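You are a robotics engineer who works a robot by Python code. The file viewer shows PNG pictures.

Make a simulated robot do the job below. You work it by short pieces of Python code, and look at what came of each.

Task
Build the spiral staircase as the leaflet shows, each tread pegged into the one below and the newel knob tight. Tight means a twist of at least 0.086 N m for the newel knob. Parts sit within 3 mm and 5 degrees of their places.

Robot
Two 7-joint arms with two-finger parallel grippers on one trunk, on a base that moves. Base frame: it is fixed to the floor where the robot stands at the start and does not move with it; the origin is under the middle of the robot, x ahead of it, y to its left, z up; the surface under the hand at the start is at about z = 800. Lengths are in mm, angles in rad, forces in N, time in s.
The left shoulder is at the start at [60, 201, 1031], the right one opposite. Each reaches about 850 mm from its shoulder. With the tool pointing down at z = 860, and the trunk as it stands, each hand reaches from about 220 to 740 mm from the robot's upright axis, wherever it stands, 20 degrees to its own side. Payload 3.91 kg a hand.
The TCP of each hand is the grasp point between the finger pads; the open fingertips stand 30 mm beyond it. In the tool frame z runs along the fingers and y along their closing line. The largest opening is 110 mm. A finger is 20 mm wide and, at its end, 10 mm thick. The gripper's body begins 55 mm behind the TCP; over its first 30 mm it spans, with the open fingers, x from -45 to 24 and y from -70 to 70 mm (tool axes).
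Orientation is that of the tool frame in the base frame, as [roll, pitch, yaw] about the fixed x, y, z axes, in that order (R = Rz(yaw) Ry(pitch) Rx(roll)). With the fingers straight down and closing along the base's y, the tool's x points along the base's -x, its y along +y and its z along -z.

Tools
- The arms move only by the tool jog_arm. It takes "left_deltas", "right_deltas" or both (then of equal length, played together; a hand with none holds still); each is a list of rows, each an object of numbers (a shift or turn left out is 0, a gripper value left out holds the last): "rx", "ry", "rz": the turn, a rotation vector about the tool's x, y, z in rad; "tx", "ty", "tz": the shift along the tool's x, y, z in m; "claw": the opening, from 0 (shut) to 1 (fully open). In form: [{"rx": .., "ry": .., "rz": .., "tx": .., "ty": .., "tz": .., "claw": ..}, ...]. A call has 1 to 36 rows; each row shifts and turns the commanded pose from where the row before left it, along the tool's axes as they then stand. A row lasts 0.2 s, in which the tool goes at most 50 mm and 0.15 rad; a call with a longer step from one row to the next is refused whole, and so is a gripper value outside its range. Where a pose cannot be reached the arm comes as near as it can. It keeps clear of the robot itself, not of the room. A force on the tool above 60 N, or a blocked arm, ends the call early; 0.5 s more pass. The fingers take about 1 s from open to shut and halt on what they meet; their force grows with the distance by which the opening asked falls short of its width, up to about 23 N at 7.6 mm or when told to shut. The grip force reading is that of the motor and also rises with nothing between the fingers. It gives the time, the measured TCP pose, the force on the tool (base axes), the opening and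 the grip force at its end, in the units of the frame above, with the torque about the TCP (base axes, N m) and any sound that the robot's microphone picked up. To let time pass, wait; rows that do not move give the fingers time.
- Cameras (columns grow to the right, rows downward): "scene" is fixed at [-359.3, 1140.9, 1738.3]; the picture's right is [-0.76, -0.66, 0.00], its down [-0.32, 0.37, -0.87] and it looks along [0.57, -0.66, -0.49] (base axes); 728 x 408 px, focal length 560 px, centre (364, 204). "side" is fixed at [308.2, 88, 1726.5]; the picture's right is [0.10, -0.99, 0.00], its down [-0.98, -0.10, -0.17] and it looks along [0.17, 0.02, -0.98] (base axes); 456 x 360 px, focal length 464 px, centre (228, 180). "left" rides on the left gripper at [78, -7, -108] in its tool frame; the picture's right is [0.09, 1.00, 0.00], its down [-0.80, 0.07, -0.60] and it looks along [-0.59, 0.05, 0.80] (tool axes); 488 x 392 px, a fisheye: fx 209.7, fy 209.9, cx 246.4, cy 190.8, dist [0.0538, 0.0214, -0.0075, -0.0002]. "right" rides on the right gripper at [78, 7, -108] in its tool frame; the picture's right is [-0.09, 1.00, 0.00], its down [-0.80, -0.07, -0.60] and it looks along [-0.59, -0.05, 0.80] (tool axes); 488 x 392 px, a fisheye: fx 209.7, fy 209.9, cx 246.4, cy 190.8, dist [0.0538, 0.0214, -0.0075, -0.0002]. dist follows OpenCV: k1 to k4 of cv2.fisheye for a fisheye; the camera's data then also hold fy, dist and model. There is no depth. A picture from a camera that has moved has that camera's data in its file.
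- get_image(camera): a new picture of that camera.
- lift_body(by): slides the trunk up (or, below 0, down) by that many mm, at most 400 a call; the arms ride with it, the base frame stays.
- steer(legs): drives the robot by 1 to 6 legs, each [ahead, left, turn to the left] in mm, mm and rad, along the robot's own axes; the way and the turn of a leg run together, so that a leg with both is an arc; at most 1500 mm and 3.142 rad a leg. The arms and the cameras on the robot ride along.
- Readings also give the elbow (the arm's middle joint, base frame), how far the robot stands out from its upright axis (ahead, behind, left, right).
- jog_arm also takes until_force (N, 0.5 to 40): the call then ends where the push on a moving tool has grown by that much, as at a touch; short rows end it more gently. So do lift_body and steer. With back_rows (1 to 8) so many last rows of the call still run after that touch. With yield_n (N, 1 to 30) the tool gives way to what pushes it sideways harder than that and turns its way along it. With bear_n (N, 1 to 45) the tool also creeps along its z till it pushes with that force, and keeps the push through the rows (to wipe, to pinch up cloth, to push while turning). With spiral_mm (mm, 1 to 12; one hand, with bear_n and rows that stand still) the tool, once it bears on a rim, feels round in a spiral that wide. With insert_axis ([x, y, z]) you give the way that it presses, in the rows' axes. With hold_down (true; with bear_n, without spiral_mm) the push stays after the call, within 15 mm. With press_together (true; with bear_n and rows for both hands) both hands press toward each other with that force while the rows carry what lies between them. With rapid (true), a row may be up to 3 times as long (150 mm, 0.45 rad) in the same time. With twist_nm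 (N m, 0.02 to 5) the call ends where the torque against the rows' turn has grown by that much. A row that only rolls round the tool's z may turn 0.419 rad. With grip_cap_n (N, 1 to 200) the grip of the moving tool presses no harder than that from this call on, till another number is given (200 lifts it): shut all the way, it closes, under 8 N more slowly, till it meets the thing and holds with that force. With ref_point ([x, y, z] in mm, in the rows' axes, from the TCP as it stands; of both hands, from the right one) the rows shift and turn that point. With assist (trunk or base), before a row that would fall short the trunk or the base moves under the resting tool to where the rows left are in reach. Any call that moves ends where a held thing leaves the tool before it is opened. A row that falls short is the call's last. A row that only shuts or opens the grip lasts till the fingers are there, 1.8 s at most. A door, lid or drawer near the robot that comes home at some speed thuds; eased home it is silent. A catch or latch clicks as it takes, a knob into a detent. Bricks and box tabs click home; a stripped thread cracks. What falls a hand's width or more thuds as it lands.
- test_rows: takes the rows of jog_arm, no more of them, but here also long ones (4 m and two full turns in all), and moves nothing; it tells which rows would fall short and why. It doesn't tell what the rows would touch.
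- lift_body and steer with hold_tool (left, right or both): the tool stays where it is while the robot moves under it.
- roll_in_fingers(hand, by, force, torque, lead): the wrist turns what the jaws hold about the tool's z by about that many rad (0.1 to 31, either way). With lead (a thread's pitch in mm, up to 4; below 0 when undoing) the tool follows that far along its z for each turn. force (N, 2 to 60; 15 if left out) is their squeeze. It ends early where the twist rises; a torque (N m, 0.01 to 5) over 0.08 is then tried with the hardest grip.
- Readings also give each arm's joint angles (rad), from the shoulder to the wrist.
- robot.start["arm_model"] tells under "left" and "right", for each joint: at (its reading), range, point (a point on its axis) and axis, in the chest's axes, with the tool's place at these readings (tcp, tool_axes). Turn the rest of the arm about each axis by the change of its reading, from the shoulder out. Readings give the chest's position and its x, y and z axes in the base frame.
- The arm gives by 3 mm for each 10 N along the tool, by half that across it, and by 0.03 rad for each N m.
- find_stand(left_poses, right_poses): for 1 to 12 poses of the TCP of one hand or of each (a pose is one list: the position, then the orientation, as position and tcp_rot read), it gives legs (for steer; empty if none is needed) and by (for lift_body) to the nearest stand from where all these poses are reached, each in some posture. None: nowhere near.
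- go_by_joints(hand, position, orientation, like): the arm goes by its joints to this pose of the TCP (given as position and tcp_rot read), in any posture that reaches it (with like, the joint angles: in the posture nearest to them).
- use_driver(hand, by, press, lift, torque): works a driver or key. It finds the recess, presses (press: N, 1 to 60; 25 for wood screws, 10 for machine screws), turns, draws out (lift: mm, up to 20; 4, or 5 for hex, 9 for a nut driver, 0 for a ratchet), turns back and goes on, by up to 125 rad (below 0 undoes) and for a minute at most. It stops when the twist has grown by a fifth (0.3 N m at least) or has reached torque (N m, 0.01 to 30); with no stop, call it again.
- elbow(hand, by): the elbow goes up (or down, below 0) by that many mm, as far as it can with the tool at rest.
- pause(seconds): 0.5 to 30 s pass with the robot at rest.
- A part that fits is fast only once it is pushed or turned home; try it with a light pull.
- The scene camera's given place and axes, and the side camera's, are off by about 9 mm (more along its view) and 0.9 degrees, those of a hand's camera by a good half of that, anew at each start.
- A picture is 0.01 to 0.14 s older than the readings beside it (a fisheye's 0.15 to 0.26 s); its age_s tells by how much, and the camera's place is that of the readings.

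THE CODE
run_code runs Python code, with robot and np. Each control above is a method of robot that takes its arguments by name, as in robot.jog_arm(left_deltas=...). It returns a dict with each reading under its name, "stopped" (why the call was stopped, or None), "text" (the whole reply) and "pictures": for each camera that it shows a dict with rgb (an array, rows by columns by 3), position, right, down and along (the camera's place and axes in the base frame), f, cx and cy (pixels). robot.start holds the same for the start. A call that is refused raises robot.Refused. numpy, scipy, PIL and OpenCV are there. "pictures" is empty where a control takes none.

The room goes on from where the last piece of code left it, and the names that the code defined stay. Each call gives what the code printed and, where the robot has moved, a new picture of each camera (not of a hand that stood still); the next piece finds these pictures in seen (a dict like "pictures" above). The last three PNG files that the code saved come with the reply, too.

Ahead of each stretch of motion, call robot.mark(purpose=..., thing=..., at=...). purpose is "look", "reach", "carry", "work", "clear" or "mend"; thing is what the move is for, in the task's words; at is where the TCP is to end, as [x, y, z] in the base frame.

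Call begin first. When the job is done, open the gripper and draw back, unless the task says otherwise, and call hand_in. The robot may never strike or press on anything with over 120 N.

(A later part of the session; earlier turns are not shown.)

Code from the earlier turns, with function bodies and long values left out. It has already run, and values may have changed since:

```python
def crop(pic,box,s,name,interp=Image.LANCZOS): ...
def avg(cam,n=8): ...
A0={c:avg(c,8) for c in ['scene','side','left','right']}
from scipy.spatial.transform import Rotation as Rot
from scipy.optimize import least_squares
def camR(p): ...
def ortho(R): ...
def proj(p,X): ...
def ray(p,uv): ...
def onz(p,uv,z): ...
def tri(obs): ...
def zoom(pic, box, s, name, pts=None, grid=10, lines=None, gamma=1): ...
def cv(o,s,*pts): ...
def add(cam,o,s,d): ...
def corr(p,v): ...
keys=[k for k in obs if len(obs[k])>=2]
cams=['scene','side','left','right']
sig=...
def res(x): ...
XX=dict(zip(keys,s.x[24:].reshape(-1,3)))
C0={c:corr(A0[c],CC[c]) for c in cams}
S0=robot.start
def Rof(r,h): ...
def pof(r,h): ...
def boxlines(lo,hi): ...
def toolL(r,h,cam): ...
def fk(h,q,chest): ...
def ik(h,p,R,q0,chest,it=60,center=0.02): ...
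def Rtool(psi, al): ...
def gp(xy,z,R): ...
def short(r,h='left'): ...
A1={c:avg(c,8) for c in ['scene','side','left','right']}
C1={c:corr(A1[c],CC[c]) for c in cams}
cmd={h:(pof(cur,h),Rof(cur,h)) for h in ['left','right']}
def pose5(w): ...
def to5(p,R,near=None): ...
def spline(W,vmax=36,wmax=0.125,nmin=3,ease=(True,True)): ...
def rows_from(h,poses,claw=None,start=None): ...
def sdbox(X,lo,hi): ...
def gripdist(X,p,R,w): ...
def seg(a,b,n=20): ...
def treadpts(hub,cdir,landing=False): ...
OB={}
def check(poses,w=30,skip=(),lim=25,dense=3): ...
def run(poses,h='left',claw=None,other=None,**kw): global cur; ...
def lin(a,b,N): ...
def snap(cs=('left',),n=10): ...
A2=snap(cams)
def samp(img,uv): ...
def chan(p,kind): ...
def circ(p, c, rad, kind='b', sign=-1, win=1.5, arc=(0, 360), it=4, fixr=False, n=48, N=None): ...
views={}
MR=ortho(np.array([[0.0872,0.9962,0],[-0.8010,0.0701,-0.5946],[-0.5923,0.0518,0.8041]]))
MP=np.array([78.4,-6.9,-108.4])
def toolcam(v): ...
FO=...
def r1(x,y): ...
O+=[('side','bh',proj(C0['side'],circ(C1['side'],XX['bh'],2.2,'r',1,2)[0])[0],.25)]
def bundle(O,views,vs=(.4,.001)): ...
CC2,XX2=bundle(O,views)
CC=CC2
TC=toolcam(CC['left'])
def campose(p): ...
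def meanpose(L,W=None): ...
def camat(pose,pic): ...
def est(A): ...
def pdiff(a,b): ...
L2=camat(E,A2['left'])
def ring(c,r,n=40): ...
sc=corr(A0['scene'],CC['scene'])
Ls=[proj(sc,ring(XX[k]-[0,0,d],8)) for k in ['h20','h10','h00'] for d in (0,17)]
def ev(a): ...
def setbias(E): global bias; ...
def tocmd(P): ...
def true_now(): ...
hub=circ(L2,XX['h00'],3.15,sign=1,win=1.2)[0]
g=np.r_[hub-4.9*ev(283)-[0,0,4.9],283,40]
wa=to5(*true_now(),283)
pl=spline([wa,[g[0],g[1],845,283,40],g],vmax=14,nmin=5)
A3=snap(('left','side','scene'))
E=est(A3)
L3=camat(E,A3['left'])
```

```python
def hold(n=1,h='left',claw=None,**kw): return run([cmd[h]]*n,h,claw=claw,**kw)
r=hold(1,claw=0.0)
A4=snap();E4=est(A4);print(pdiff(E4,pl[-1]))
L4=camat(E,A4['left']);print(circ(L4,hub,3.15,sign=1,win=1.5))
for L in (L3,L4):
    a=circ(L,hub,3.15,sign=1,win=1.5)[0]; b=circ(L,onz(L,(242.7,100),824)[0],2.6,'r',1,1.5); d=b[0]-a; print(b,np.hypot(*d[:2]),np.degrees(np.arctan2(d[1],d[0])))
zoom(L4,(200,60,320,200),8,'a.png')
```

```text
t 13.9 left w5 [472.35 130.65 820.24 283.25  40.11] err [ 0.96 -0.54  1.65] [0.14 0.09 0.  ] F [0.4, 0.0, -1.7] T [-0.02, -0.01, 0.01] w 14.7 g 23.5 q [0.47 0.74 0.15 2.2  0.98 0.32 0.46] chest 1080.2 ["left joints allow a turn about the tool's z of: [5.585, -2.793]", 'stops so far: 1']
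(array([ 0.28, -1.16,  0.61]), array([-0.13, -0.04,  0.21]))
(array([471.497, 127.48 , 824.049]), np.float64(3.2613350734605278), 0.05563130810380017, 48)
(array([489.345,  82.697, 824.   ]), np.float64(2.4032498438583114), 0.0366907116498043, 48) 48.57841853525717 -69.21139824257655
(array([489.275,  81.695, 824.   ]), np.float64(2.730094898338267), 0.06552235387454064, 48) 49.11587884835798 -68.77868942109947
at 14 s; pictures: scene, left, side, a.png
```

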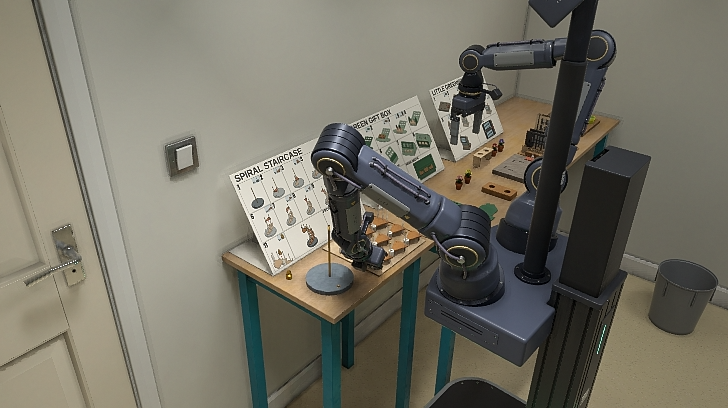

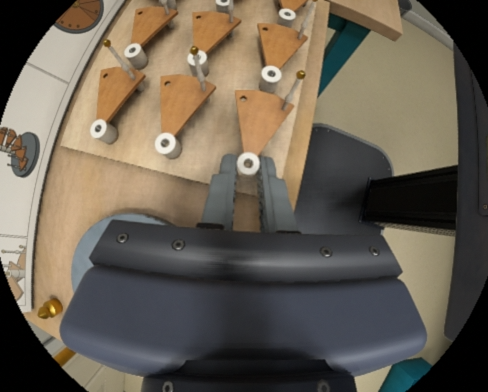

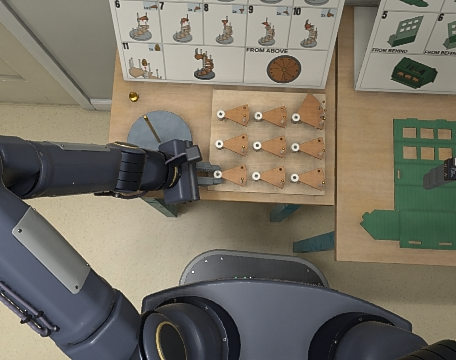

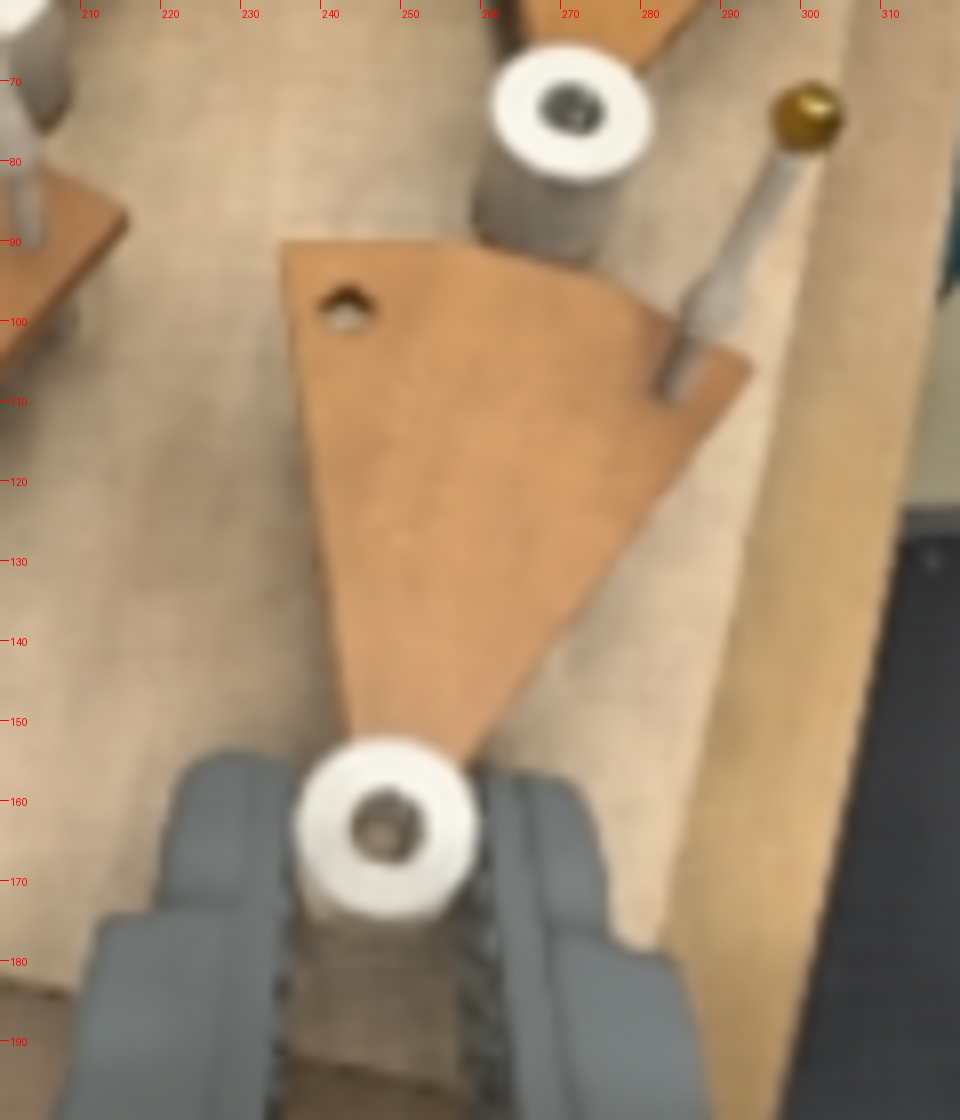

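```python
def edge1d(img,uv,nrm,sign,win=2.5,n=31):
    t=np.linspace(-win,win,n); S=samp(img,uv[:,None,:]+nrm[:,None,:]*t[None,:,None]); G=np.gradient(S,t,axis=1)
    G=np.abs(G) if sign==0 else G*sign
    j=G.argmax(1); g=G.max(1); Wt=np.clip(G-.6*g[:,None],0,None); off=(Wt*t).sum(1)/np.maximum(Wt.sum(1),1e-9)
    return uv+nrm*off[:,None],(j>0)&(j<n-1)&(g>2),g
def ballfit(p,uv,rpx,kind='b',sign=1,win=2):
    img=chan(p,kind); an=np.linspace(0,2*np.pi,36,endpoint=False); N=np.c_[np.cos(an),np.sin(an)]; c=np.array(uv,float)
    for k in range(4):
        e,ok,g=edge1d(img,c+rpx*N,N,sign,win)
        s=least_squares(lambda x:(np.linalg.norm(e[ok]-x[:2],axis=1)-x[2]),[*c,rpx],loss='cauchy',f_scale=.3); c=s.x[:2]; rpx=s.x[2]
    return c,rpx
def pol(r,a,z=0): return np.array([r*np.cos(np.radians(a)),r*np.sin(np.radians(a)),z])
# model: ztop, outer vertices (r,a), side-line inner half widths, ball (r,a,z), hole(r,a)
M0=dict(zt=0.,R=58.5,a1=23.6,a2=7.9,a3=-7.9,a4=-23.6,yi1=7.4,yi4=-7.4,br=50.,ba=-18.,bz=45.,hr=50.,ha=18.)
def medges(M):
    z=M['zt']; V=[np.array([12,M['yi1'],z])]+[pol(M['R'],M[k],z) for k in('a1','a2','a3','a4')]+[np.array([12,M['yi4'],z])]
    Es=[]
    for i,(a,b) in enumerate(zip(V[:-1],V[1:])):
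        n=14 if i in(0,4) else 6; u=np.linspace(.12,.88,n); d=(b-a)/np.linalg.norm(b-a)
        Es.append((a+(b-a)*u[:,None],np.tile([-d[1],d[0],0],(n,1)),'rb',-1,'e%d'%i))
    an=np.linspace(0,2*np.pi,24,endpoint=False); N=np.c_[np.cos(an),np.sin(an),0*an]
    Es.append((3.15*N,N,'b',1,'bore')); Es.append((8*N,N,'b',-1,'hub'))
    Es.append((pol(M['hr'],M['ha'],z)+2.5*N,N,'rb',1,'hole'))
    return Es
def findedges(cam,M,T,win=2.5,use=None):
    out=[]
    for X,N,kind,sg,nm in medges(M):
        if use and nm not in use: out.append(None); continue
        Xw=X@T[1].T+T[0]; uv=proj(cam,Xw); tg=np.cross([0,0,1],N)@T[1].T; t2=proj(cam,Xw+.1*tg)-uv; n2=proj(cam,Xw+.1*N@T[1].T)-uv
        t2/=np.linalg.norm(t2,axis=1)[:,None]; nn=np.c_[t2[:,1],-t2[:,0]]; nn*=np.sign((nn*n2).sum(1))[:,None]
        e,ok,g=edge1d(chan(cam,kind),uv,nn,sg,win if nm[0]=='e' or nm=='hub' else min(win,2)); out.append((e,nn,ok*np.minimum(g/np.median(g),1)))
    return out
def edgeres(cam,M,T,F):
    return [((proj(cam,m[0]@T[1].T+T[0])-f[0])*f[1]).sum(1)*f[2] for m,f in zip(medges(M),F) if f is not None]
def Rz(a): return Rot.from_euler('z',a,degrees=True).as_matrix()
sd=corr(A0['side'],CC['side'])
data=[(L2,'h00'),(L2,'h10'),(L2,'h20'),(L2,'h01'),(L3,'h00'),(L3,'h10'),(L3,'h20'),(L3,'h01')]
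M=dict(M0); mk=list(M); xs=np.array([[*circ(c,XX[k],8,win=2)[0][:2],272.8] for c,k in data])
for it in range(3):
    Ts=[(np.array([x[0],x[1],824.05]),Rz(x[2])) for x in xs]
    Fs=[findedges(c,M,T) for (c,k),T in zip(data,Ts)]
    Bs=[ballfit(c,proj(c,T[0]+T[1]@pol(M['br'],M['ba'],M['bz']))[0],3.5,win=2.5) for (c,k),T in zip(data,Ts)]
    def f(x):
        Mm=dict(zip(mk,x[:len(mk)])); r=[[(Mm['a1']+Mm['a4'])*10]]
        for (c,k),xx,F,B in zip(data,x[len(mk):].reshape(-1,3),Fs,Bs):
            T=(np.array([xx[0],xx[1],824.05]),Rz(xx[2])); r+=edgeres(c,Mm,T,F)
            r.append(2*(proj(c,T[0]+T[1]@pol(Mm['br'],Mm['ba'],Mm['bz']))[0]-B[0]))
        return np.concatenate(r)
    s=least_squares(f,np.r_[[M[k] for k in mk],xs.ravel()],loss='cauchy',f_scale=.25); M=dict(zip(mk,s.x[:len(mk)])); xs=s.x[len(mk):].reshape(-1,3)
print({k:round(float(v),2) for k,v in M.items()},np.median(np.abs(s.fun)));print(xs)
def drawT(cam,M,T): return np.vstack([proj(cam,m[0]@T[1].T+T[0]) for m in medges(M)]+[proj(cam,T[0]+T[1]@pol(M['br'],M['ba'],M['bz']))])
zoom(L3,(85,30,315,190),6,'a.png',pts=np.vstack([drawT(L3,M,(np.array([x[0],x[1],824.05]),Rz(x[2]))) for x in xs[4:]]))
```

```text
{'zt': -1.27, 'R': 58.16, 'a1': 23.84, 'a2': 8.87, 'a3': -4.7, 'a4': -23.84, 'yi1': 7.4, 'yi4': -7.27, 'br': 50.24, 'ba': -17.81, 'bz': 43.69, 'hr': 50.0, 'ha': 17.66} 0.18155832220867374
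[[472.232 127.539 272.649]
 [533.885 130.406 272.865]
 [595.658 133.237 273.504]
 [475.673  51.514 272.674]
 [472.083 128.241 272.897]
 [532.498 131.202 273.073]
 [592.826 134.145 273.737]
 [475.669  53.952 272.88 ]]
at 14 s; pictures: a.png
```

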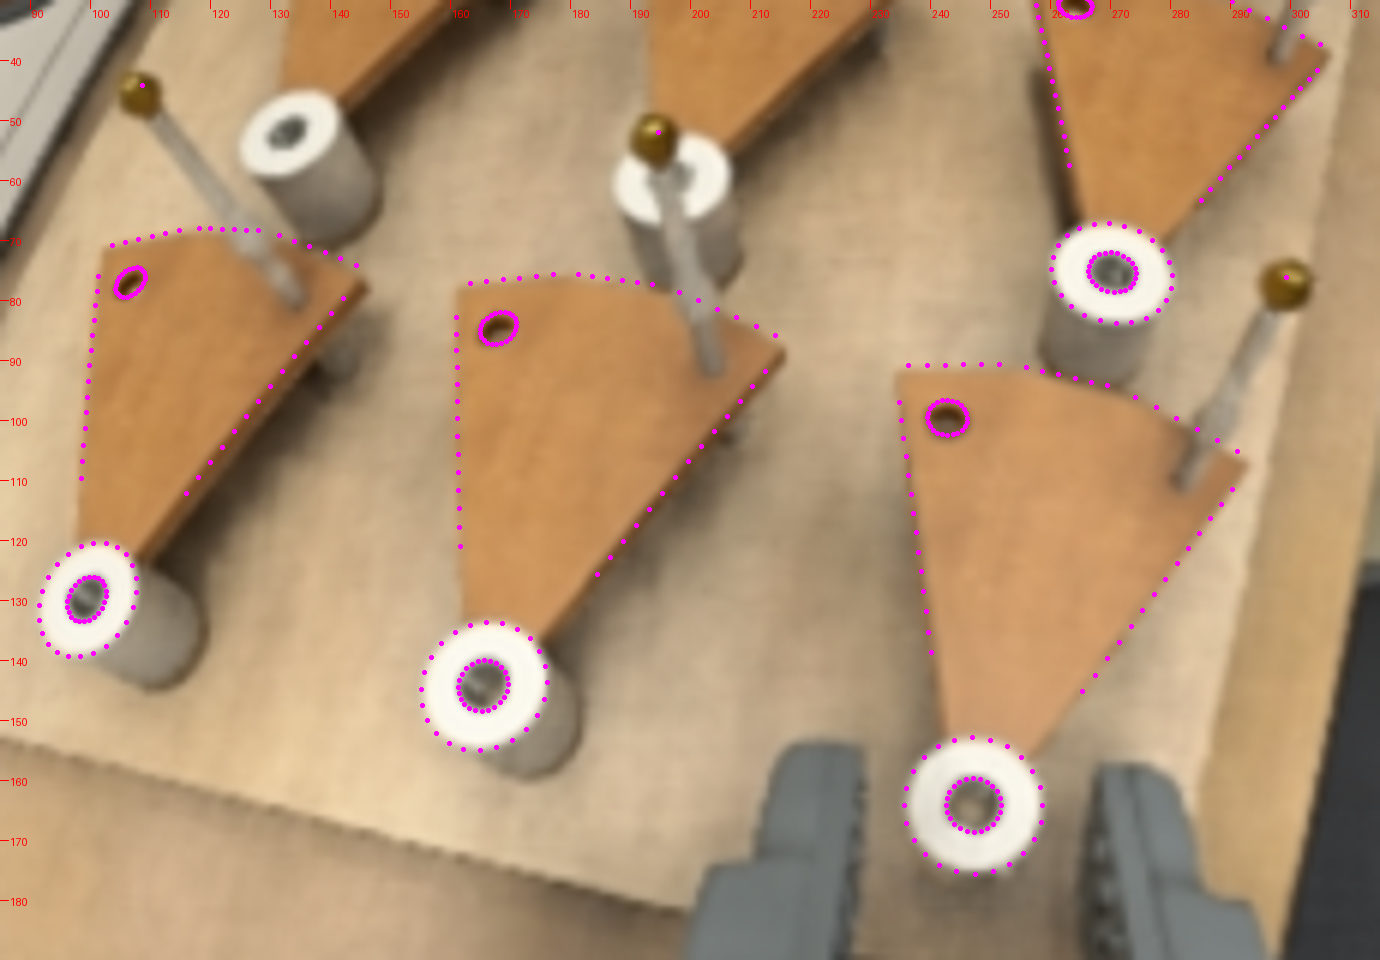

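```python
def withpose(pic,pose):
    q=dict(pic); p,R=pose; q['position']=p+R@MP; q['right'],q['down'],q['along']=MR@R.T; return q
E34=meanpose([est(A3),est(A4)])
views['left4']=('left',withpose(A4['left'],E34))
views['left0']=('left',withpose(A0['left'],meanpose([campose(A0['left']),(pof(S0,'left'),Rof(S0,'left'))])))
views['left2']=('left',withpose(A2['left'],est(A2)))
L4=camat(E34,A4['left'])
for k in ['h10','h20','h01','h21','h02']:
    a=circ(L4,XX[k],8,win=2.5,it=5); print(k,(a[0]-XX[k]).round(2),a[1:]); O.append(('left4',k,proj(L4,a[0])[0],.12))
import inspect
VS={'left1':[.5,.5,2,.0015,.0015,.0015],'right1':[.5,.5,2,.0015,.0015,.0015],'left2':[.5,.5,2,.0015,.0015,.0015]}
def bundle(O,views,vs=(.4,.0012)):
    ks=sorted({o[1] for o in O}); vn=[v for v in views if views[v][0] in('left','right') and any(o[0]==v for o in O)]
    byv={v:[o for o in O if o[0]==v] for v in views if any(o[0]==v for o in O)}
    idx={v:[ks.index(o[1]) for o in byv[v]] for v in byv}; UV={v:np.array([o[2] for o in byv[v]]) for v in byv}; SG={v:np.array([o[3] for o in byv[v]])[:,None] for v in byv}
    hi=[i for i,k in enumerate(ks) if k[0]=='h' and len(k)==3]
    def res(x,rep=False):
        X=x[24+6*len(vn):-2].reshape(-1,3); r=[]
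        for i,c in enumerate(cams): r.append(x[6*i:6*i+6]/np.array(sig[c]))
        for v in byv:
            c,p=views[v]; i=cams.index(c); q=corr(p,x[6*i:6*i+6])
            if v in vn:
                j=24+6*vn.index(v); q['position']=q['position']+x[j:j+3]; q=corr(q,np.r_[0,0,0,x[j+3:j+6]]); r.append(x[j:j+6]/np.array(VS.get(v,np.repeat(vs,3))))
            e=proj(q,X[idx[v]])-UV[v]; r.append((e/SG[v]).ravel())
            if rep: print(v,'rms',np.sqrt((e**2).mean()).round(2),x[j:j+6].round(4) if v in vn else '')
        r.append((X[hi,2]-X[hi,2].mean())/.2)
        r.append((X[ks.index('pb'),:2]-X[ks.index('pt'),:2])/.3); r.append([(X[ks.index('pb'),2]-X[ks.index('bh'),2])/.5])
        F=np.array([f[0] for f in FO],float); F[:,0]*=1+x[-2]/10; F[:,2]+=x[-1]
        e=proj(toolcam(x[12:18]),F)-[f[1] for f in FO]; r.append(e.ravel()/.5); r.append(x[-2:]/[1,.7])
        if rep: print('fing',e.round(1).tolist(),x[-2:])
        return np.concatenate(r)
    s=least_squares(res,np.r_[np.concatenate([CC[c] for c in cams]),np.zeros(6*len(vn)),np.array([XX[k] for k in ks]).ravel(),0,0],loss='soft_l1',x_scale='jac')
    res(s.x,True)
    return {c:s.x[6*i:6*i+6] for i,c in enumerate(cams)},dict(zip(ks,s.x[24+6*len(vn):-2].reshape(-1,3)))
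CC2,XX2=bundle(O,views)
print({c:v.round(4).tolist() for c,v in CC2.items()})
for k in XX2:
    if k in('h00','h02','h20','pb','pt','bh','t00'): print(k,XX2[k].round(1))
```

```text
h10 [-0.32 -0.57  0.  ] (np.float64(7.938801013166682), 0.04117386894049558, 48)
h20 [-0.59 -0.68  0.  ] (np.float64(7.993709851797309), 0.06139324868990649, 48)
h01 [-0.27 -0.37  0.  ] (np.float64(7.979677428742066), 0.06512603368553802, 48)
h21 [-0.57 -0.44  0.  ] (np.float64(8.021168934689802), 0.06765403494856412, 48)
h02 [-0.23 -0.3   0.  ] (np.float64(8.093223865393796), 0.09289428630644168, 48)
left0 rms 0.2 [-0.075 -0.01   0.232 -0.     0.001 -0.   ]
right0 rms 0.17 [ 0.141 -0.09  -0.026  0.001  0.001 -0.001]
left1 rms 0.09 [-0.591  0.094 -1.754 -0.002 -0.001 -0.   ]
right1 rms 0.07 [-0.234  0.207 -0.173 -0.001 -0.001  0.001]
left2 rms 0.05 [ 0.239 -0.281 -0.54  -0.    -0.     0.   ]
side rms 0.13 
scene rms 0.13 
left4 rms 0.02 [ 0.212  0.091 -0.082  0.     0.     0.   ]
fing [[0.1, 0.2], [0.6, -0.1], [0.4, -0.4], [-0.2, -0.3], [0.8, 0.2], [-0.6, 0.1], [-0.5, 1.5]] [-0.709 -0.046]
{'scene': [0.9023, -0.2497, 12.9578, -0.0105, 0.0002, 0.0157], 'side': [-0.2015, 2.0714, 1.9709, 0.0023, 0.0027, -0.0084], 'left': [-0.3472, -0.9841, 4.5355, -0.0029, 0.0023, -0.0031], 'right': [2.4864, -1.5217, 2.9058, 0.0057, 0.0028, -0.0011]}
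bh [482.7 266.8 813.6]
h00 [472.4 127.5 824. ]
h02 [479.6 -24.1 823.9]
h20 [595.6 133.2 824. ]
pb [530.2 251.4 813.7]
pt [530.3 251.5 976.2]
t00 [442.2 145.8 802.2]
at 14 s; pictures: none, as the robot has not moved
```

```python
CC=CC2; XX.update(XX2); POST=XX['pb'][:2].copy(); TC=toolcam(CC['left']); HZ=824.0
E2=est(A2);E2=(E2[0]+[.24,-.28,-.54],E2[1]); L2=camat(E2,A2['left'])
E34=(E34[0]+[.21,.09,-.08],E34[1]); L4=camat(E34,A4['left'])
def medges(M):
    z=M['zt']; V=[np.array([12,M['yi1'],z])]+[pol(M['R'],M[k],z) for k in('a1','a2','a3','a4')]+[np.array([12,M['yi4'],z])]
    Es=[]
    for i,(a,b) in enumerate(zip(V[:-1],V[1:])):
        n=14 if i in(0,4) else 6; u=np.linspace(.12,.88,n); d=(b-a)/np.linalg.norm(b-a)
        Es.append((a+(b-a)*u[:,None],np.tile([-d[1],d[0],0],(n,1)),'rb',-1,'e%d'%i))
    an=np.linspace(0,2*np.pi,24,endpoint=False); N=np.c_[np.cos(an),np.sin(an),0*an]
    Es.append((3.15*N,N,'b',1,'bore')); Es.append((8*N,N,'b',-1,'hub'))
    Es.append((pol(M['hr'],M['ha'],z)+2.5*N,N,'rb',1,'hole'))
    return Es
data=[(L2,'h00'),(L2,'h10'),(L2,'h20'),(L2,'h01'),(L4,'h10'),(L4,'h20'),(L4,'h01')]
M.update(a2=7.95,a3=-7.95); mk=[k for k in M if k not in('a2','a3')]; xs=np.array([[*XX[k][:2],272.8] for c,k in data])
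for it in range(4):
    Ts=[(np.array([x[0],x[1],HZ]),Rz(x[2])) for x in xs]
    Fs=[findedges(c,M,T) for (c,k),T in zip(data,Ts)]
    Bs=[ballfit(c,proj(c,T[0]+T[1]@pol(M['br'],M['ba'],M['bz']))[0],3.5,win=2.5) for (c,k),T in zip(data,Ts)]
    def f(x):
        Mm=dict(M);Mm.update(zip(mk,x[:len(mk)])); r=[[(Mm['a1']+Mm['a4'])*10]]
        for (c,k),xx,F,B in zip(data,x[len(mk):].reshape(-1,3),Fs,Bs):
            T=(np.array([xx[0],xx[1],HZ]),Rz(xx[2])); r+=edgeres(c,Mm,T,F)
            r.append(2*(proj(c,T[0]+T[1]@pol(Mm['br'],Mm['ba'],Mm['bz']))[0]-B[0]))
        return np.concatenate(r)
    s=least_squares(f,np.r_[[M[k] for k in mk],xs.ravel()],loss='cauchy',f_scale=.25); M.update(zip(mk,s.x[:len(mk)])); xs=s.x[len(mk):].reshape(-1,3)
print({k:round(float(v),2) for k,v in M.items()},np.median(np.abs(s.fun)));print(xs)
def fitT(cam,T,use=('e0','e1','e2','e3','e4','bore','hub'),ball=True,prior=(3,3,1.0,.05,.05,.1),Mm=None,rep=True):
    Mm=Mm or M; T0=T; x=np.zeros(6)
    mkT=lambda x:(T0[0]+x[:3],Rot.from_rotvec(x[3:]).as_matrix()@T0[1])
    bp=pol(Mm['br'],Mm['ba'],Mm['bz'])
    for it in range(4):
        T=mkT(x); F=findedges(cam,Mm,T,win=3.5 if it<2 else 2.2,use=use)
        if ball:
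            bw=T[0]+T[1]@bp; B=ballfit(cam,proj(cam,bw)[0],2.6*210/np.linalg.norm(bw-cam['position']),win=3.5 if it<2 else 2)
        def f(x):
            T=mkT(x); r=edgeres(cam,Mm,T,F)+[x/np.array(prior)*.25]
            if ball: r+=[proj(cam,T[0]+T[1]@bp)[0]-B[0]]*4
            return np.concatenate(r)
        s=least_squares(f,x,loss='cauchy',f_scale=.3); x=s.x
    T=mkT(x)
    if rep: print('hub',T[0].round(2),'dir',round(np.degrees(np.arctan2(T[1][1,0],T[1][0,0]))%360,2),'axis tilt deg(x,y)',np.degrees(T[1][:2,2]).round(2),'res',np.median(np.abs(s.fun)).round(2),'ball',(proj(cam,T[0]+T[1]@bp)[0]-B[0]).round(2) if ball else '',round(B[1],2) if ball else '')
    return T
fitT(L2,(XX['h00'],Rz(272.8))); fitT(L4,(XX['h10'],Rz(272.8)))
T=fitT(L4,(XX['h00'],Rz(272.8)))
zoom(L4,(200,60,320,200),8,'a.png',pts=drawT(L4,M,T))
```

```text
{'zt': -0.4, 'R': 57.98, 'a1': 24.07, 'a2': 7.95, 'a3': -7.95, 'a4': -24.07, 'yi1': 7.39, 'yi4': -7.5, 'br': 49.85, 'ba': -18.21, 'bz': 44.88, 'hr': 49.97, 'ha': 17.73} 0.11845815902138901
[[472.523 127.433 272.741]
 [534.032 130.413 272.665]
 [595.699 133.313 272.673]
 [475.975  51.706 272.838]
 [533.961 130.206 272.661]
 [595.576 133.109 272.846]
 [475.937  51.555 272.859]]
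hub [472.51 127.41 824.  ] dir 272.8 axis tilt deg(x,y) [-0.43 -0.25] res 0.12 ball [-0.02  0.08] 3.33
hub [533.88 130.25 824.17] dir 272.71 axis tilt deg(x,y) [ 0.08 -0.03] res 0.06 ball [0.05 0.03] 4.3
hub [472.16 127.08 823.97] dir 273.2 axis tilt deg(x,y) [ 0.03 -0.01] res 0.14 ball [-0.02  0.07] 4.49
at 14 s; pictures: a.png
```

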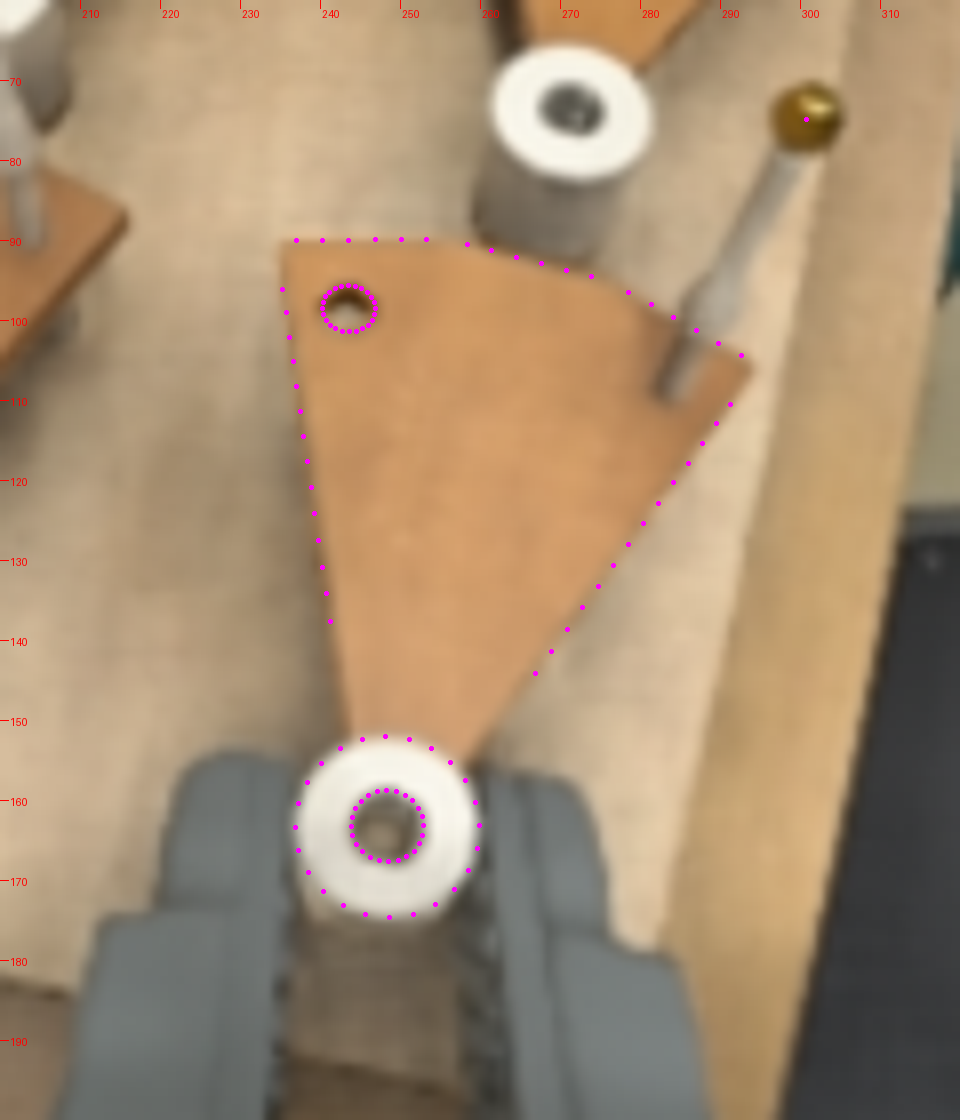

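```python
def mul(a,b): return a[0]+a[1]@b[0],a[1]@b[1]
def inv(a): return -a[1].T@a[0],a[1].T
Tin=mul(inv(E34),T); print(Tin[0])
setbias(E34)
def toolfor(hub,d): return mul((np.array(hub,float),Rz(d)),inv(Tin))
def heldcheck(poses,Tin,skip=(),landing=False,lim=15):
    from scipy.spatial import cKDTree
    Pt=treadpts([0,0,0],0,landing); out={}
    for k,X in OB.items():
        if k in skip: continue
        tr=cKDTree(X)
        for i,(a,b) in enumerate(zip(poses[:-1],poses[1:])):
            for P_ in lin(a,b,4):
                Tw=mul(P_,Tin); m=tr.query(Pt@Tw[1].T+Tw[0])[0].min()
                if m<lim and m<out.get(k,(1e9,))[0]: out[k]=(round(float(m),1),i)
    return out
OB['post']=seg([*POST,813],[*POST,979],60)
for i in range(3):
    for j in range(3): OB['t%d%d'%(i,j)]=treadpts(XX['h%d%d'%(i,j)],272.8,i==2 and j==2)
del OB['t00']
wa=to5(*true_now(),283)
wb=to5(*toolfor([POST[0]-3,POST[1]-24,1006],180),190)
pl=spline([wa,wa+[0,0,45,0,0],[472,135,960,280,40],[490,165,1012,235,40],[wb[0]-6,wb[1]-25,wb[2],197,40],wb],vmax=30)
print(len(pl),check(pl,15),heldcheck([true_now()]+pl,Tin))
dn=spline([wb,to5(*toolfor([*POST,1000],180),190),to5(*toolfor([*POST,831],180),190)])
print(robot.test_rows(left_deltas=rows_from('left',tocmd(pl+dn)))['text'])
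dn=spline([to5(*toolfor([*POST,1000],180),190),to5(*toolfor([*POST,831],180),190)]);print(check(dn,15))
```

```text
[ 6.496  0.217 23.723]
19 {'post': (13.0, 'tip', 18.0)} {'t01': (9.5, 0)}
every row is in reach
{'post': (7.3, 'tip', 7.0), 'leaflet': (21.2, 'hous', 7.0), 'disc': (3.1, 'tip', 7.0)}
at 14 s; pictures: scene, side
```

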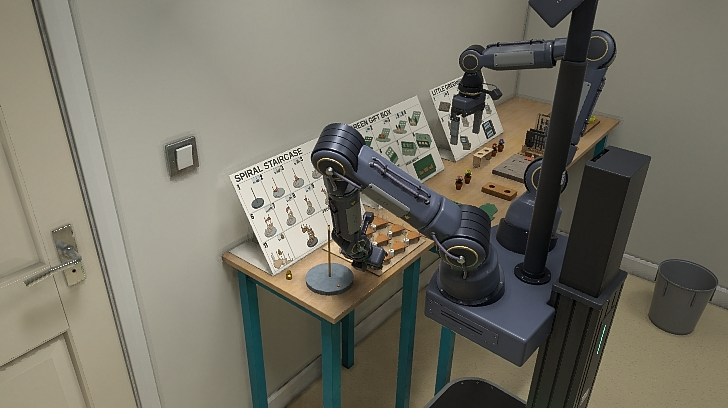

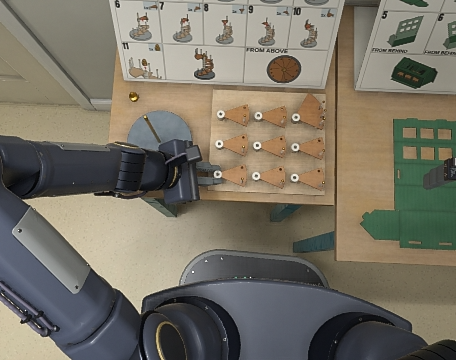

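```python
def go(pl,still=2,claw=None,**kw):
    P_=tocmd(pl); 
    if isinstance(claw,list): claw=claw+[claw[-1]]*still
    return run(P_+[P_[-1]]*still,claw=claw,**kw)
robot.mark(purpose='carry',thing='first tread',at=toolfor([*POST,831],180)[0].tolist())
r=go(pl)
A5=snap(('left','side','scene'));E=est(A5);print(pdiff(campose(A5['left']),pl[-1]),pdiff(E,pl[-1]))
L5=camat(E,A5['left'])
T=fitT(L5,mul(E,Tin)); print(mul(inv(E),T)[0],pdiff(mul(inv(E),T),Tin))
zoom(L5,(170,60,320,230),7,'a.png',pts=proj(L5,[XX['pt'],XX['pb'],XX['bh']]))
zoom(A5['scene'],(290,170,380,300),9,'b.png',gamma=.7)
```

```text
t 18.2 left w5 [ 533.08  228.32 1000.95  189.85   39.76] err [0.85 0.88 0.42] [ 0.03 -0.31 -0.19] F [0.6, 0.5, 0.1] T [-0.04, -0.01, -0.01] w 15.1 g 23.1 q [ 0.04  0.76  0.02  1.26 -0.19  1.8   0.3 ] chest 1080.2 ["left joints allow a turn about the tool's z of: [3.665, -3.491]", 'stops so far: 1']
(array([-0.34, -0.84, -0.62]), array([-0.03, -0.34, -0.03])) (array([ 0.31, -0.28, -0.59]), array([-0.06, -0.37, -0.12]))
hub [ 527.53  226.99 1005.32] dir 180.03 axis tilt deg(x,y) [-0.29  0.44] res 0.14 ball [0.02 0.05] 4.48
[ 6.619  0.087 23.787] (array([ 0.12, -0.13,  0.06]), array([0.41, 0.14, 0.14]))
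at 18 s; pictures: scene, left, side, a.png, b.png
```

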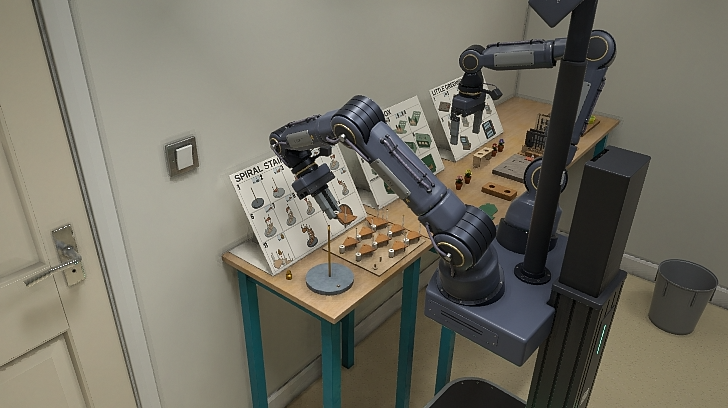

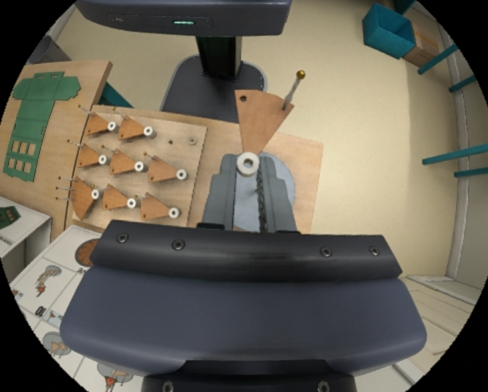

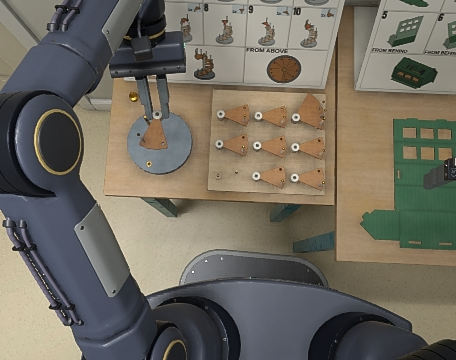

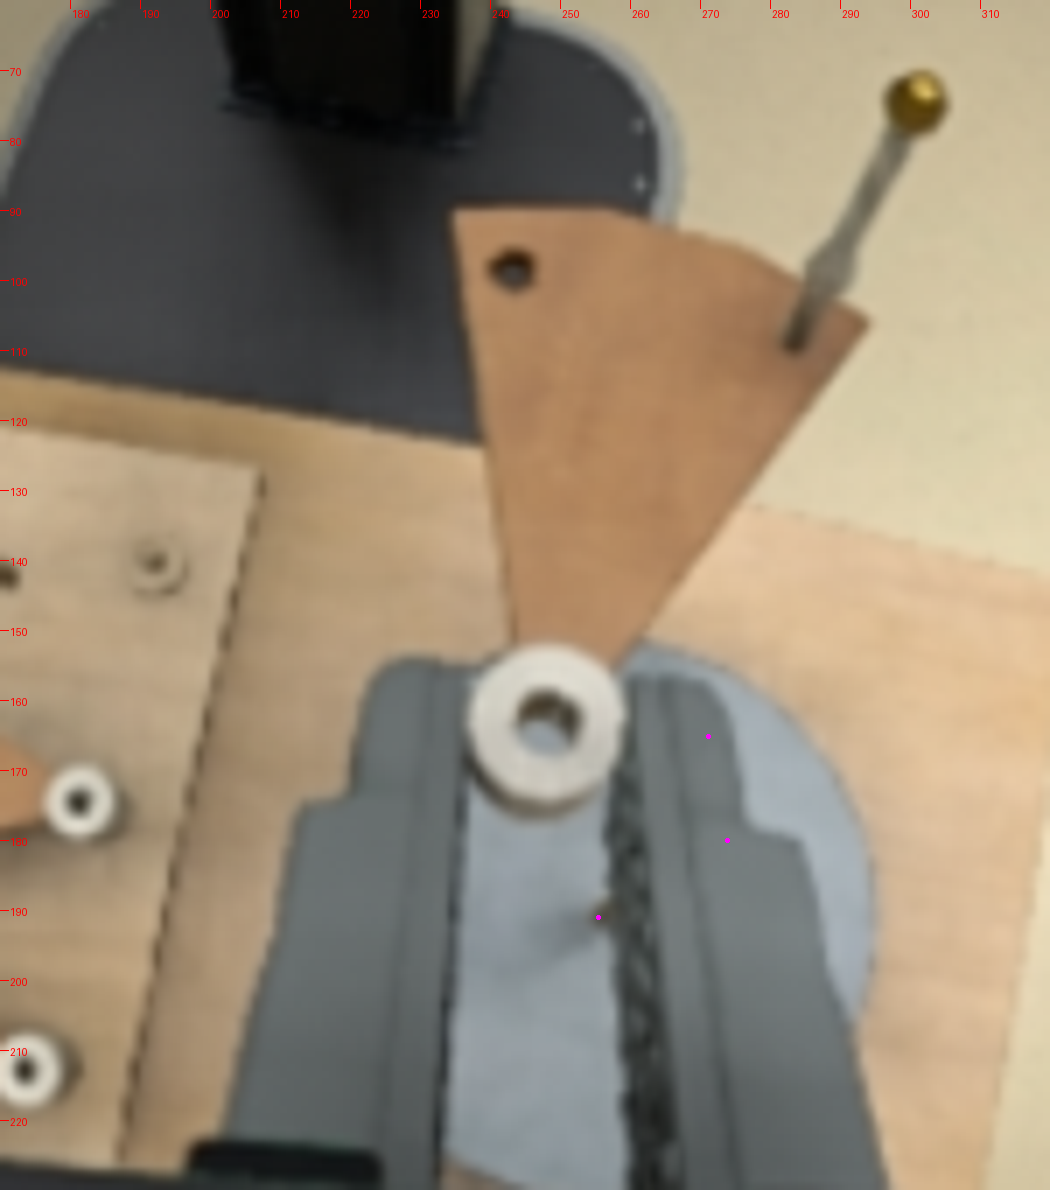

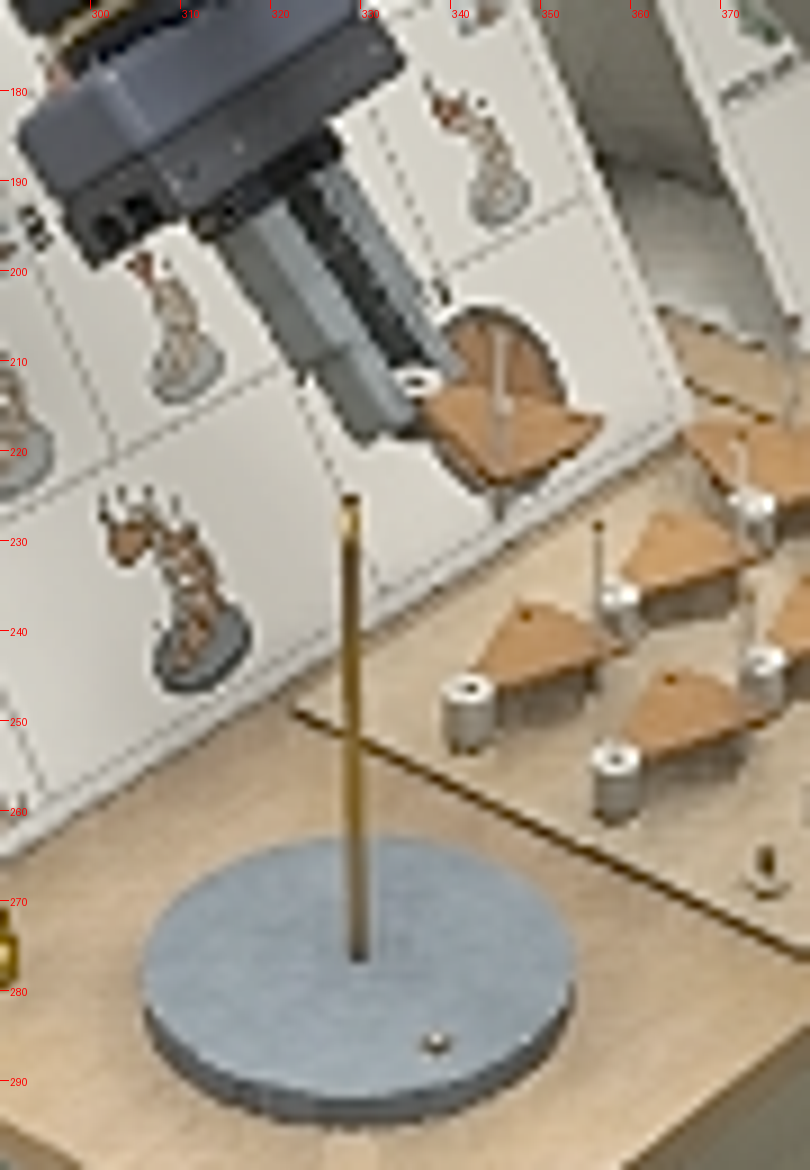

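```python
DZ=813.7
for v,kind,sg in [('left0','rb',1),('left1','rb',1),('right0','rb',1),('right1','rb',1),('side','rb',1)]:
    c,p=views[v]; q=corr(p if v!='side' else A1['side'],CC[c])
    a=circ(q,[*POST,DZ],63,kind,sg,win=4,n=90); 
    hb=np.array([circ(q,XX[k],8.1,win=3)[0]-XX[k] for k in ['h11','h01','h00']]).mean(0)
    print(v,a,hb.round(2),circ(q,XX['bh'],2.5,'r',1,2.5)[:2])
def pnp(E,pic,items,sig=(.5,.0015),rep=True):
    # items: (centre, radius, kind, sign, arc, win)
    x=np.zeros(6); mk=lambda x:(E[0]+x[:3],Rot.from_rotvec(x[3:]).as_matrix()@E[1])
    for it in range(3):
        cam=camat(mk(x),pic); D=[]
        for c,rad,kind,sg,arc,n in items:
            an=np.radians(np.linspace(*arc,n,endpoint=False)); N=np.c_[np.cos(an),np.sin(an),0*an]; X=np.array(c)+rad*N
            uv=proj(cam,X); t2=proj(cam,X+.1*np.cross([0,0,1],N))-uv; n2=proj(cam,X+.1*N)-uv; t2/=np.linalg.norm(t2,axis=1)[:,None]; nn=np.c_[t2[:,1],-t2[:,0]]; nn*=np.sign((nn*n2).sum(1))[:,None]
            e,ok,g=edge1d(chan(cam,kind),uv,nn,sg,2.5); D.append((X,e,nn,ok*np.minimum(g/np.median(g),1)))
        def f(x):
            cam=camat(mk(x),pic); return np.concatenate([((proj(cam,X)-e)*nn).sum(1)*w/.5 for X,e,nn,w in D]+[x/np.repeat(sig,3)])
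        s=least_squares(f,x,loss='cauchy',x_scale='jac'); x=s.x
    if rep: print('pnp',x[:3].round(2),np.degrees(x[3:]).round(2),'res',(np.median(np.abs(s.fun))*.5).round(2))
    return mk(x)
def hubs(ks): return [(XX[k],8.05,'b',-1,(0,360),24) for k in ks]
left=['h01','h02','h10','h11','h12','h20','h21','h22']
E5=pnp(E,A5['left'],hubs(left)); L5=camat(E5,A5['left'])
print(circ(L5,[*POST,DZ],63,'rb',1,win=4,arc=(80,180),fixr=True))
zoom(L5,(70,100,320,240),5,'a.png',lines=[proj(L5,ring([*POST,DZ],63))])
zoom(A5['side'],(120,85,200,180),11,'b.png')
```

```text
left0 (array([528.904, 251.633, 813.7  ]), np.float64(65.6199379998745), 0.2540227045455753, 90) [0.3 0.3 0. ] (array([482.028, 266.554, 813.591]), np.float64(2.1044311382186236))
left1 (array([531.557, 250.983, 813.7  ]), np.float64(65.63821665848421), 0.12706155369099026, 90) [ 1.83 -1.21  0.  ] (array([484.09 , 266.63 , 813.591]), np.float64(2.208644186687588))
right0 (array([528.543, 251.303, 813.7  ]), np.float64(65.10751981537398), 0.18289713149860018, 68) [-0.62  0.51  0.  ] (array([481.94 , 268.261, 813.591]), np.float64(3.3045037619633333))
right1 (array([530.455, 249.814, 813.7  ]), np.float64(65.32342232682792), 0.2272936615931067, 74) [ 0.73 -0.54  0.  ] (array([483.49 , 266.659, 813.591]), np.float64(2.831528708299853))
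side (array([529.338, 251.169, 813.7  ]), np.float64(66.1655385445611), 0.18994713899025187, 90) [-0.07 -0.11  0.  ] (array([482.708, 267.069, 813.591]), np.float64(2.2799704107818837))
pnp [ 0.39 -0.07  0.26] [-0.14 -0.06 -0.01] res 0.07
(array([528.573, 253.369, 813.7  ]), 63, 0.1395186927606646, 48)
at 18 s; pictures: a.png, b.png
```

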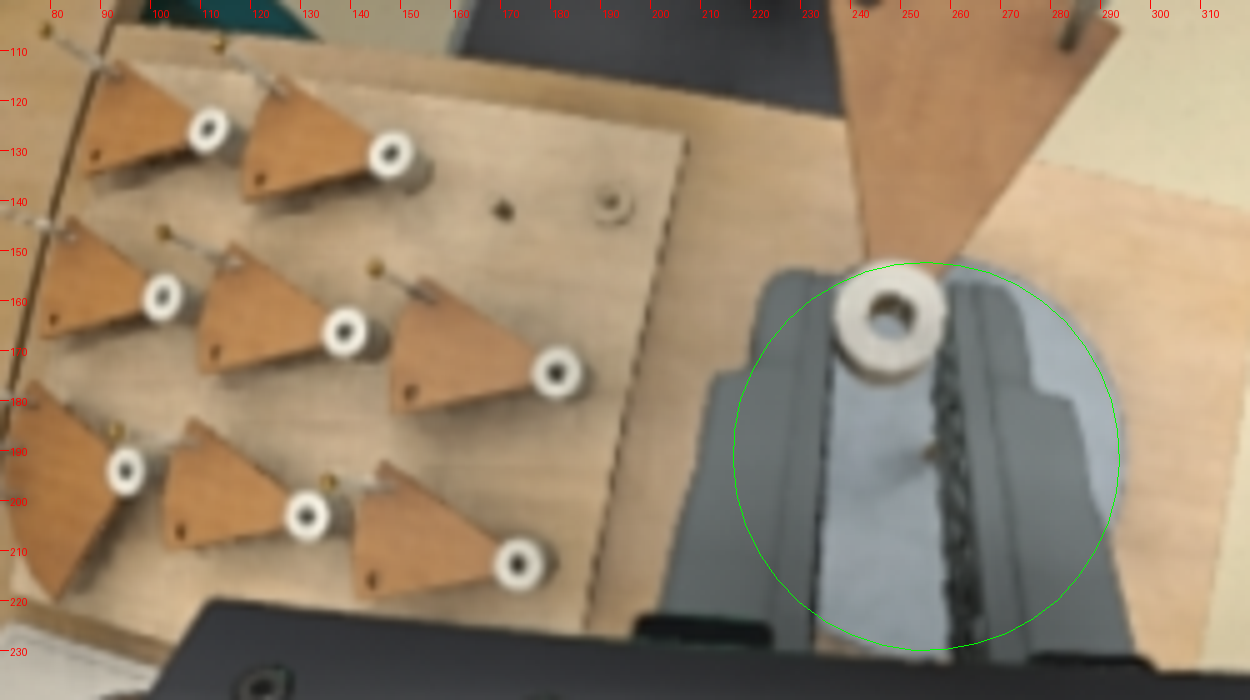

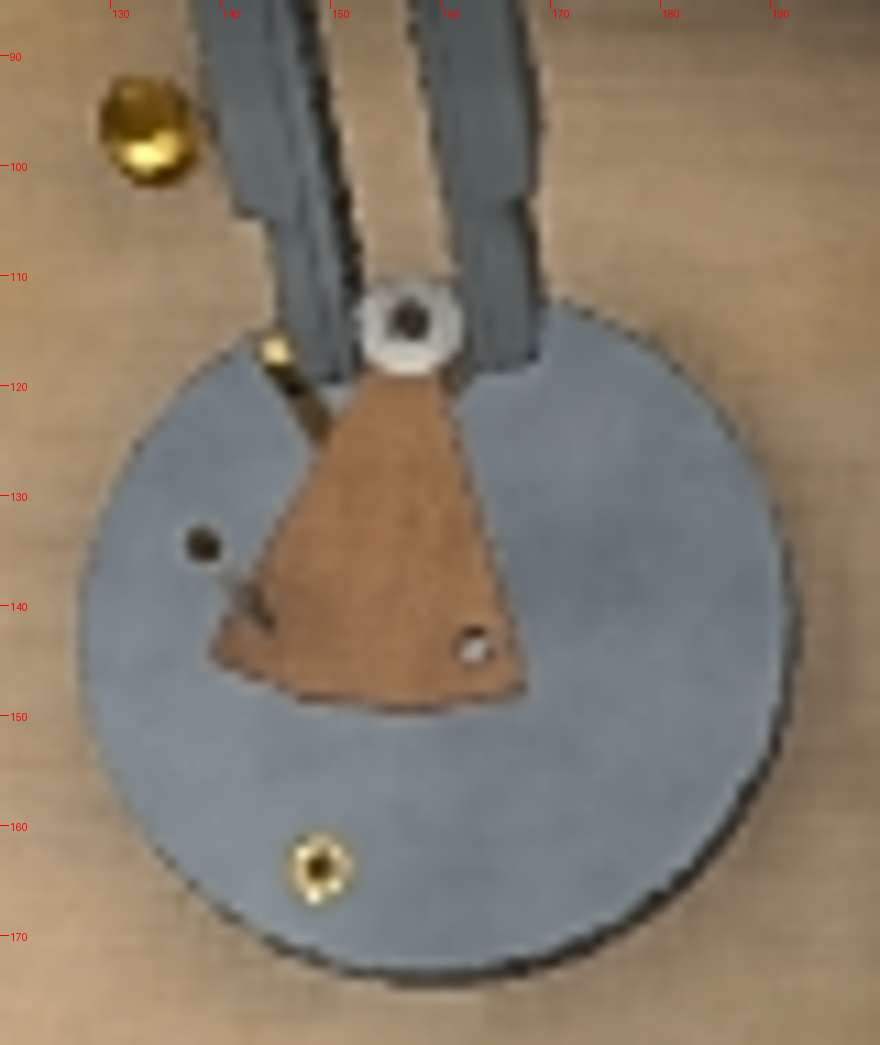

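```python
T5=fitT(L5,mul(E5,Tin)); Tin=mul(inv(E5),T5)
sd=corr(A5['side'],CC['side']); sc=corr(A5['scene'],CC['scene'])
print('side hub',circ(sd,T5[0],3.15,'b',1,win=2.5),'ball',onz(sd,ballfit(sd,(138.4,134.4),1.7)[0],T5[0][2]+45),T5[0]+T5[1]@pol(50,-18,45))
print('disc L5',circ(L5,[*POST,DZ],65,'rb',1,win=3,arc=(80,185),fixr=True),circ(L5,[*POST,DZ],65,'rb',1,win=3,arc=(-45,190),n=90))
for z in (974,976,978): print(z,onz(sd,(145.05,116.85),z),onz(sc,(328.9,225.4),z))
for q,arc in [(corr(A1['side'],CC['side']),(-70,140)),(corr(A1['left'],CC['left']),(-100,100)),(corr(A0['left'],CC['left']),(-100,100))]:
    print(circ(q,[*POST,DZ],65,'b',-1,win=3,n=90),circ(q,[*POST,DZ],65,'rb',1,win=3,arc=arc))
zoom(A5['scene'],(318,200,362,240),24,'a.png',pts=proj(sc,[T5[0],T5[0]+T5[1]@pol(50,-18,0),T5[0]+T5[1]@pol(50,-18,-17),T5[0]+T5[1]@pol(50,-18,-22),[*POST,976],[*POST,966]]),grid=5)
zoom(A1['left'],(225,85,260,130),24,'b.png',grid=5)
```

```text
hub [ 527.93  226.89 1005.57] dir 180.02 axis tilt deg(x,y) [-0.35  0.58] res 0.14 ball [0.02 0.05] 4.48
side hub (array([ 527.892,  226.213, 1005.572]), np.float64(2.9370628396940184), 0.0922587286002219, 48) ball [[ 479.964  241.89  1050.572]] [ 480.104  242.777 1050.126]
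disc L5 (array([529.883, 251.646, 813.7  ]), 65, 0.10887962149177456, 48) (array([529.915, 251.619, 813.7  ]), np.float64(65.03181174835403), 0.10082932258746632, 58)
974 [[531.266 252.226 974.   ]] [[532.966 248.85  974.   ]]
976 [[530.667 251.788 976.   ]] [[530.63  251.179 976.   ]]
978 [[530.068 251.35  978.   ]] [[528.294 253.508 978.   ]]
(array([529.47 , 250.832, 813.7  ]), np.float64(64.34328723716199), 0.15543922353253178, 85) (array([529.891, 251.493, 813.7  ]), np.float64(65.75940061759728), 0.11141949151358077, 48)
(array([531.399, 250.937, 813.7  ]), np.float64(63.654557021360375), 0.3129770363436617, 90) (array([531.637, 250.943, 813.7  ]), np.float64(65.56459110231312), 0.10136113494105381, 48)
(array([527.588, 252.04 , 813.7  ]), np.float64(63.21687586592616), 0.2528556531403711, 87) (array([529.063, 251.844, 813.7  ]), np.float64(65.29636017046448), 0.10392062347421421, 48)
at 18 s; pictures: a.png, b.png
```

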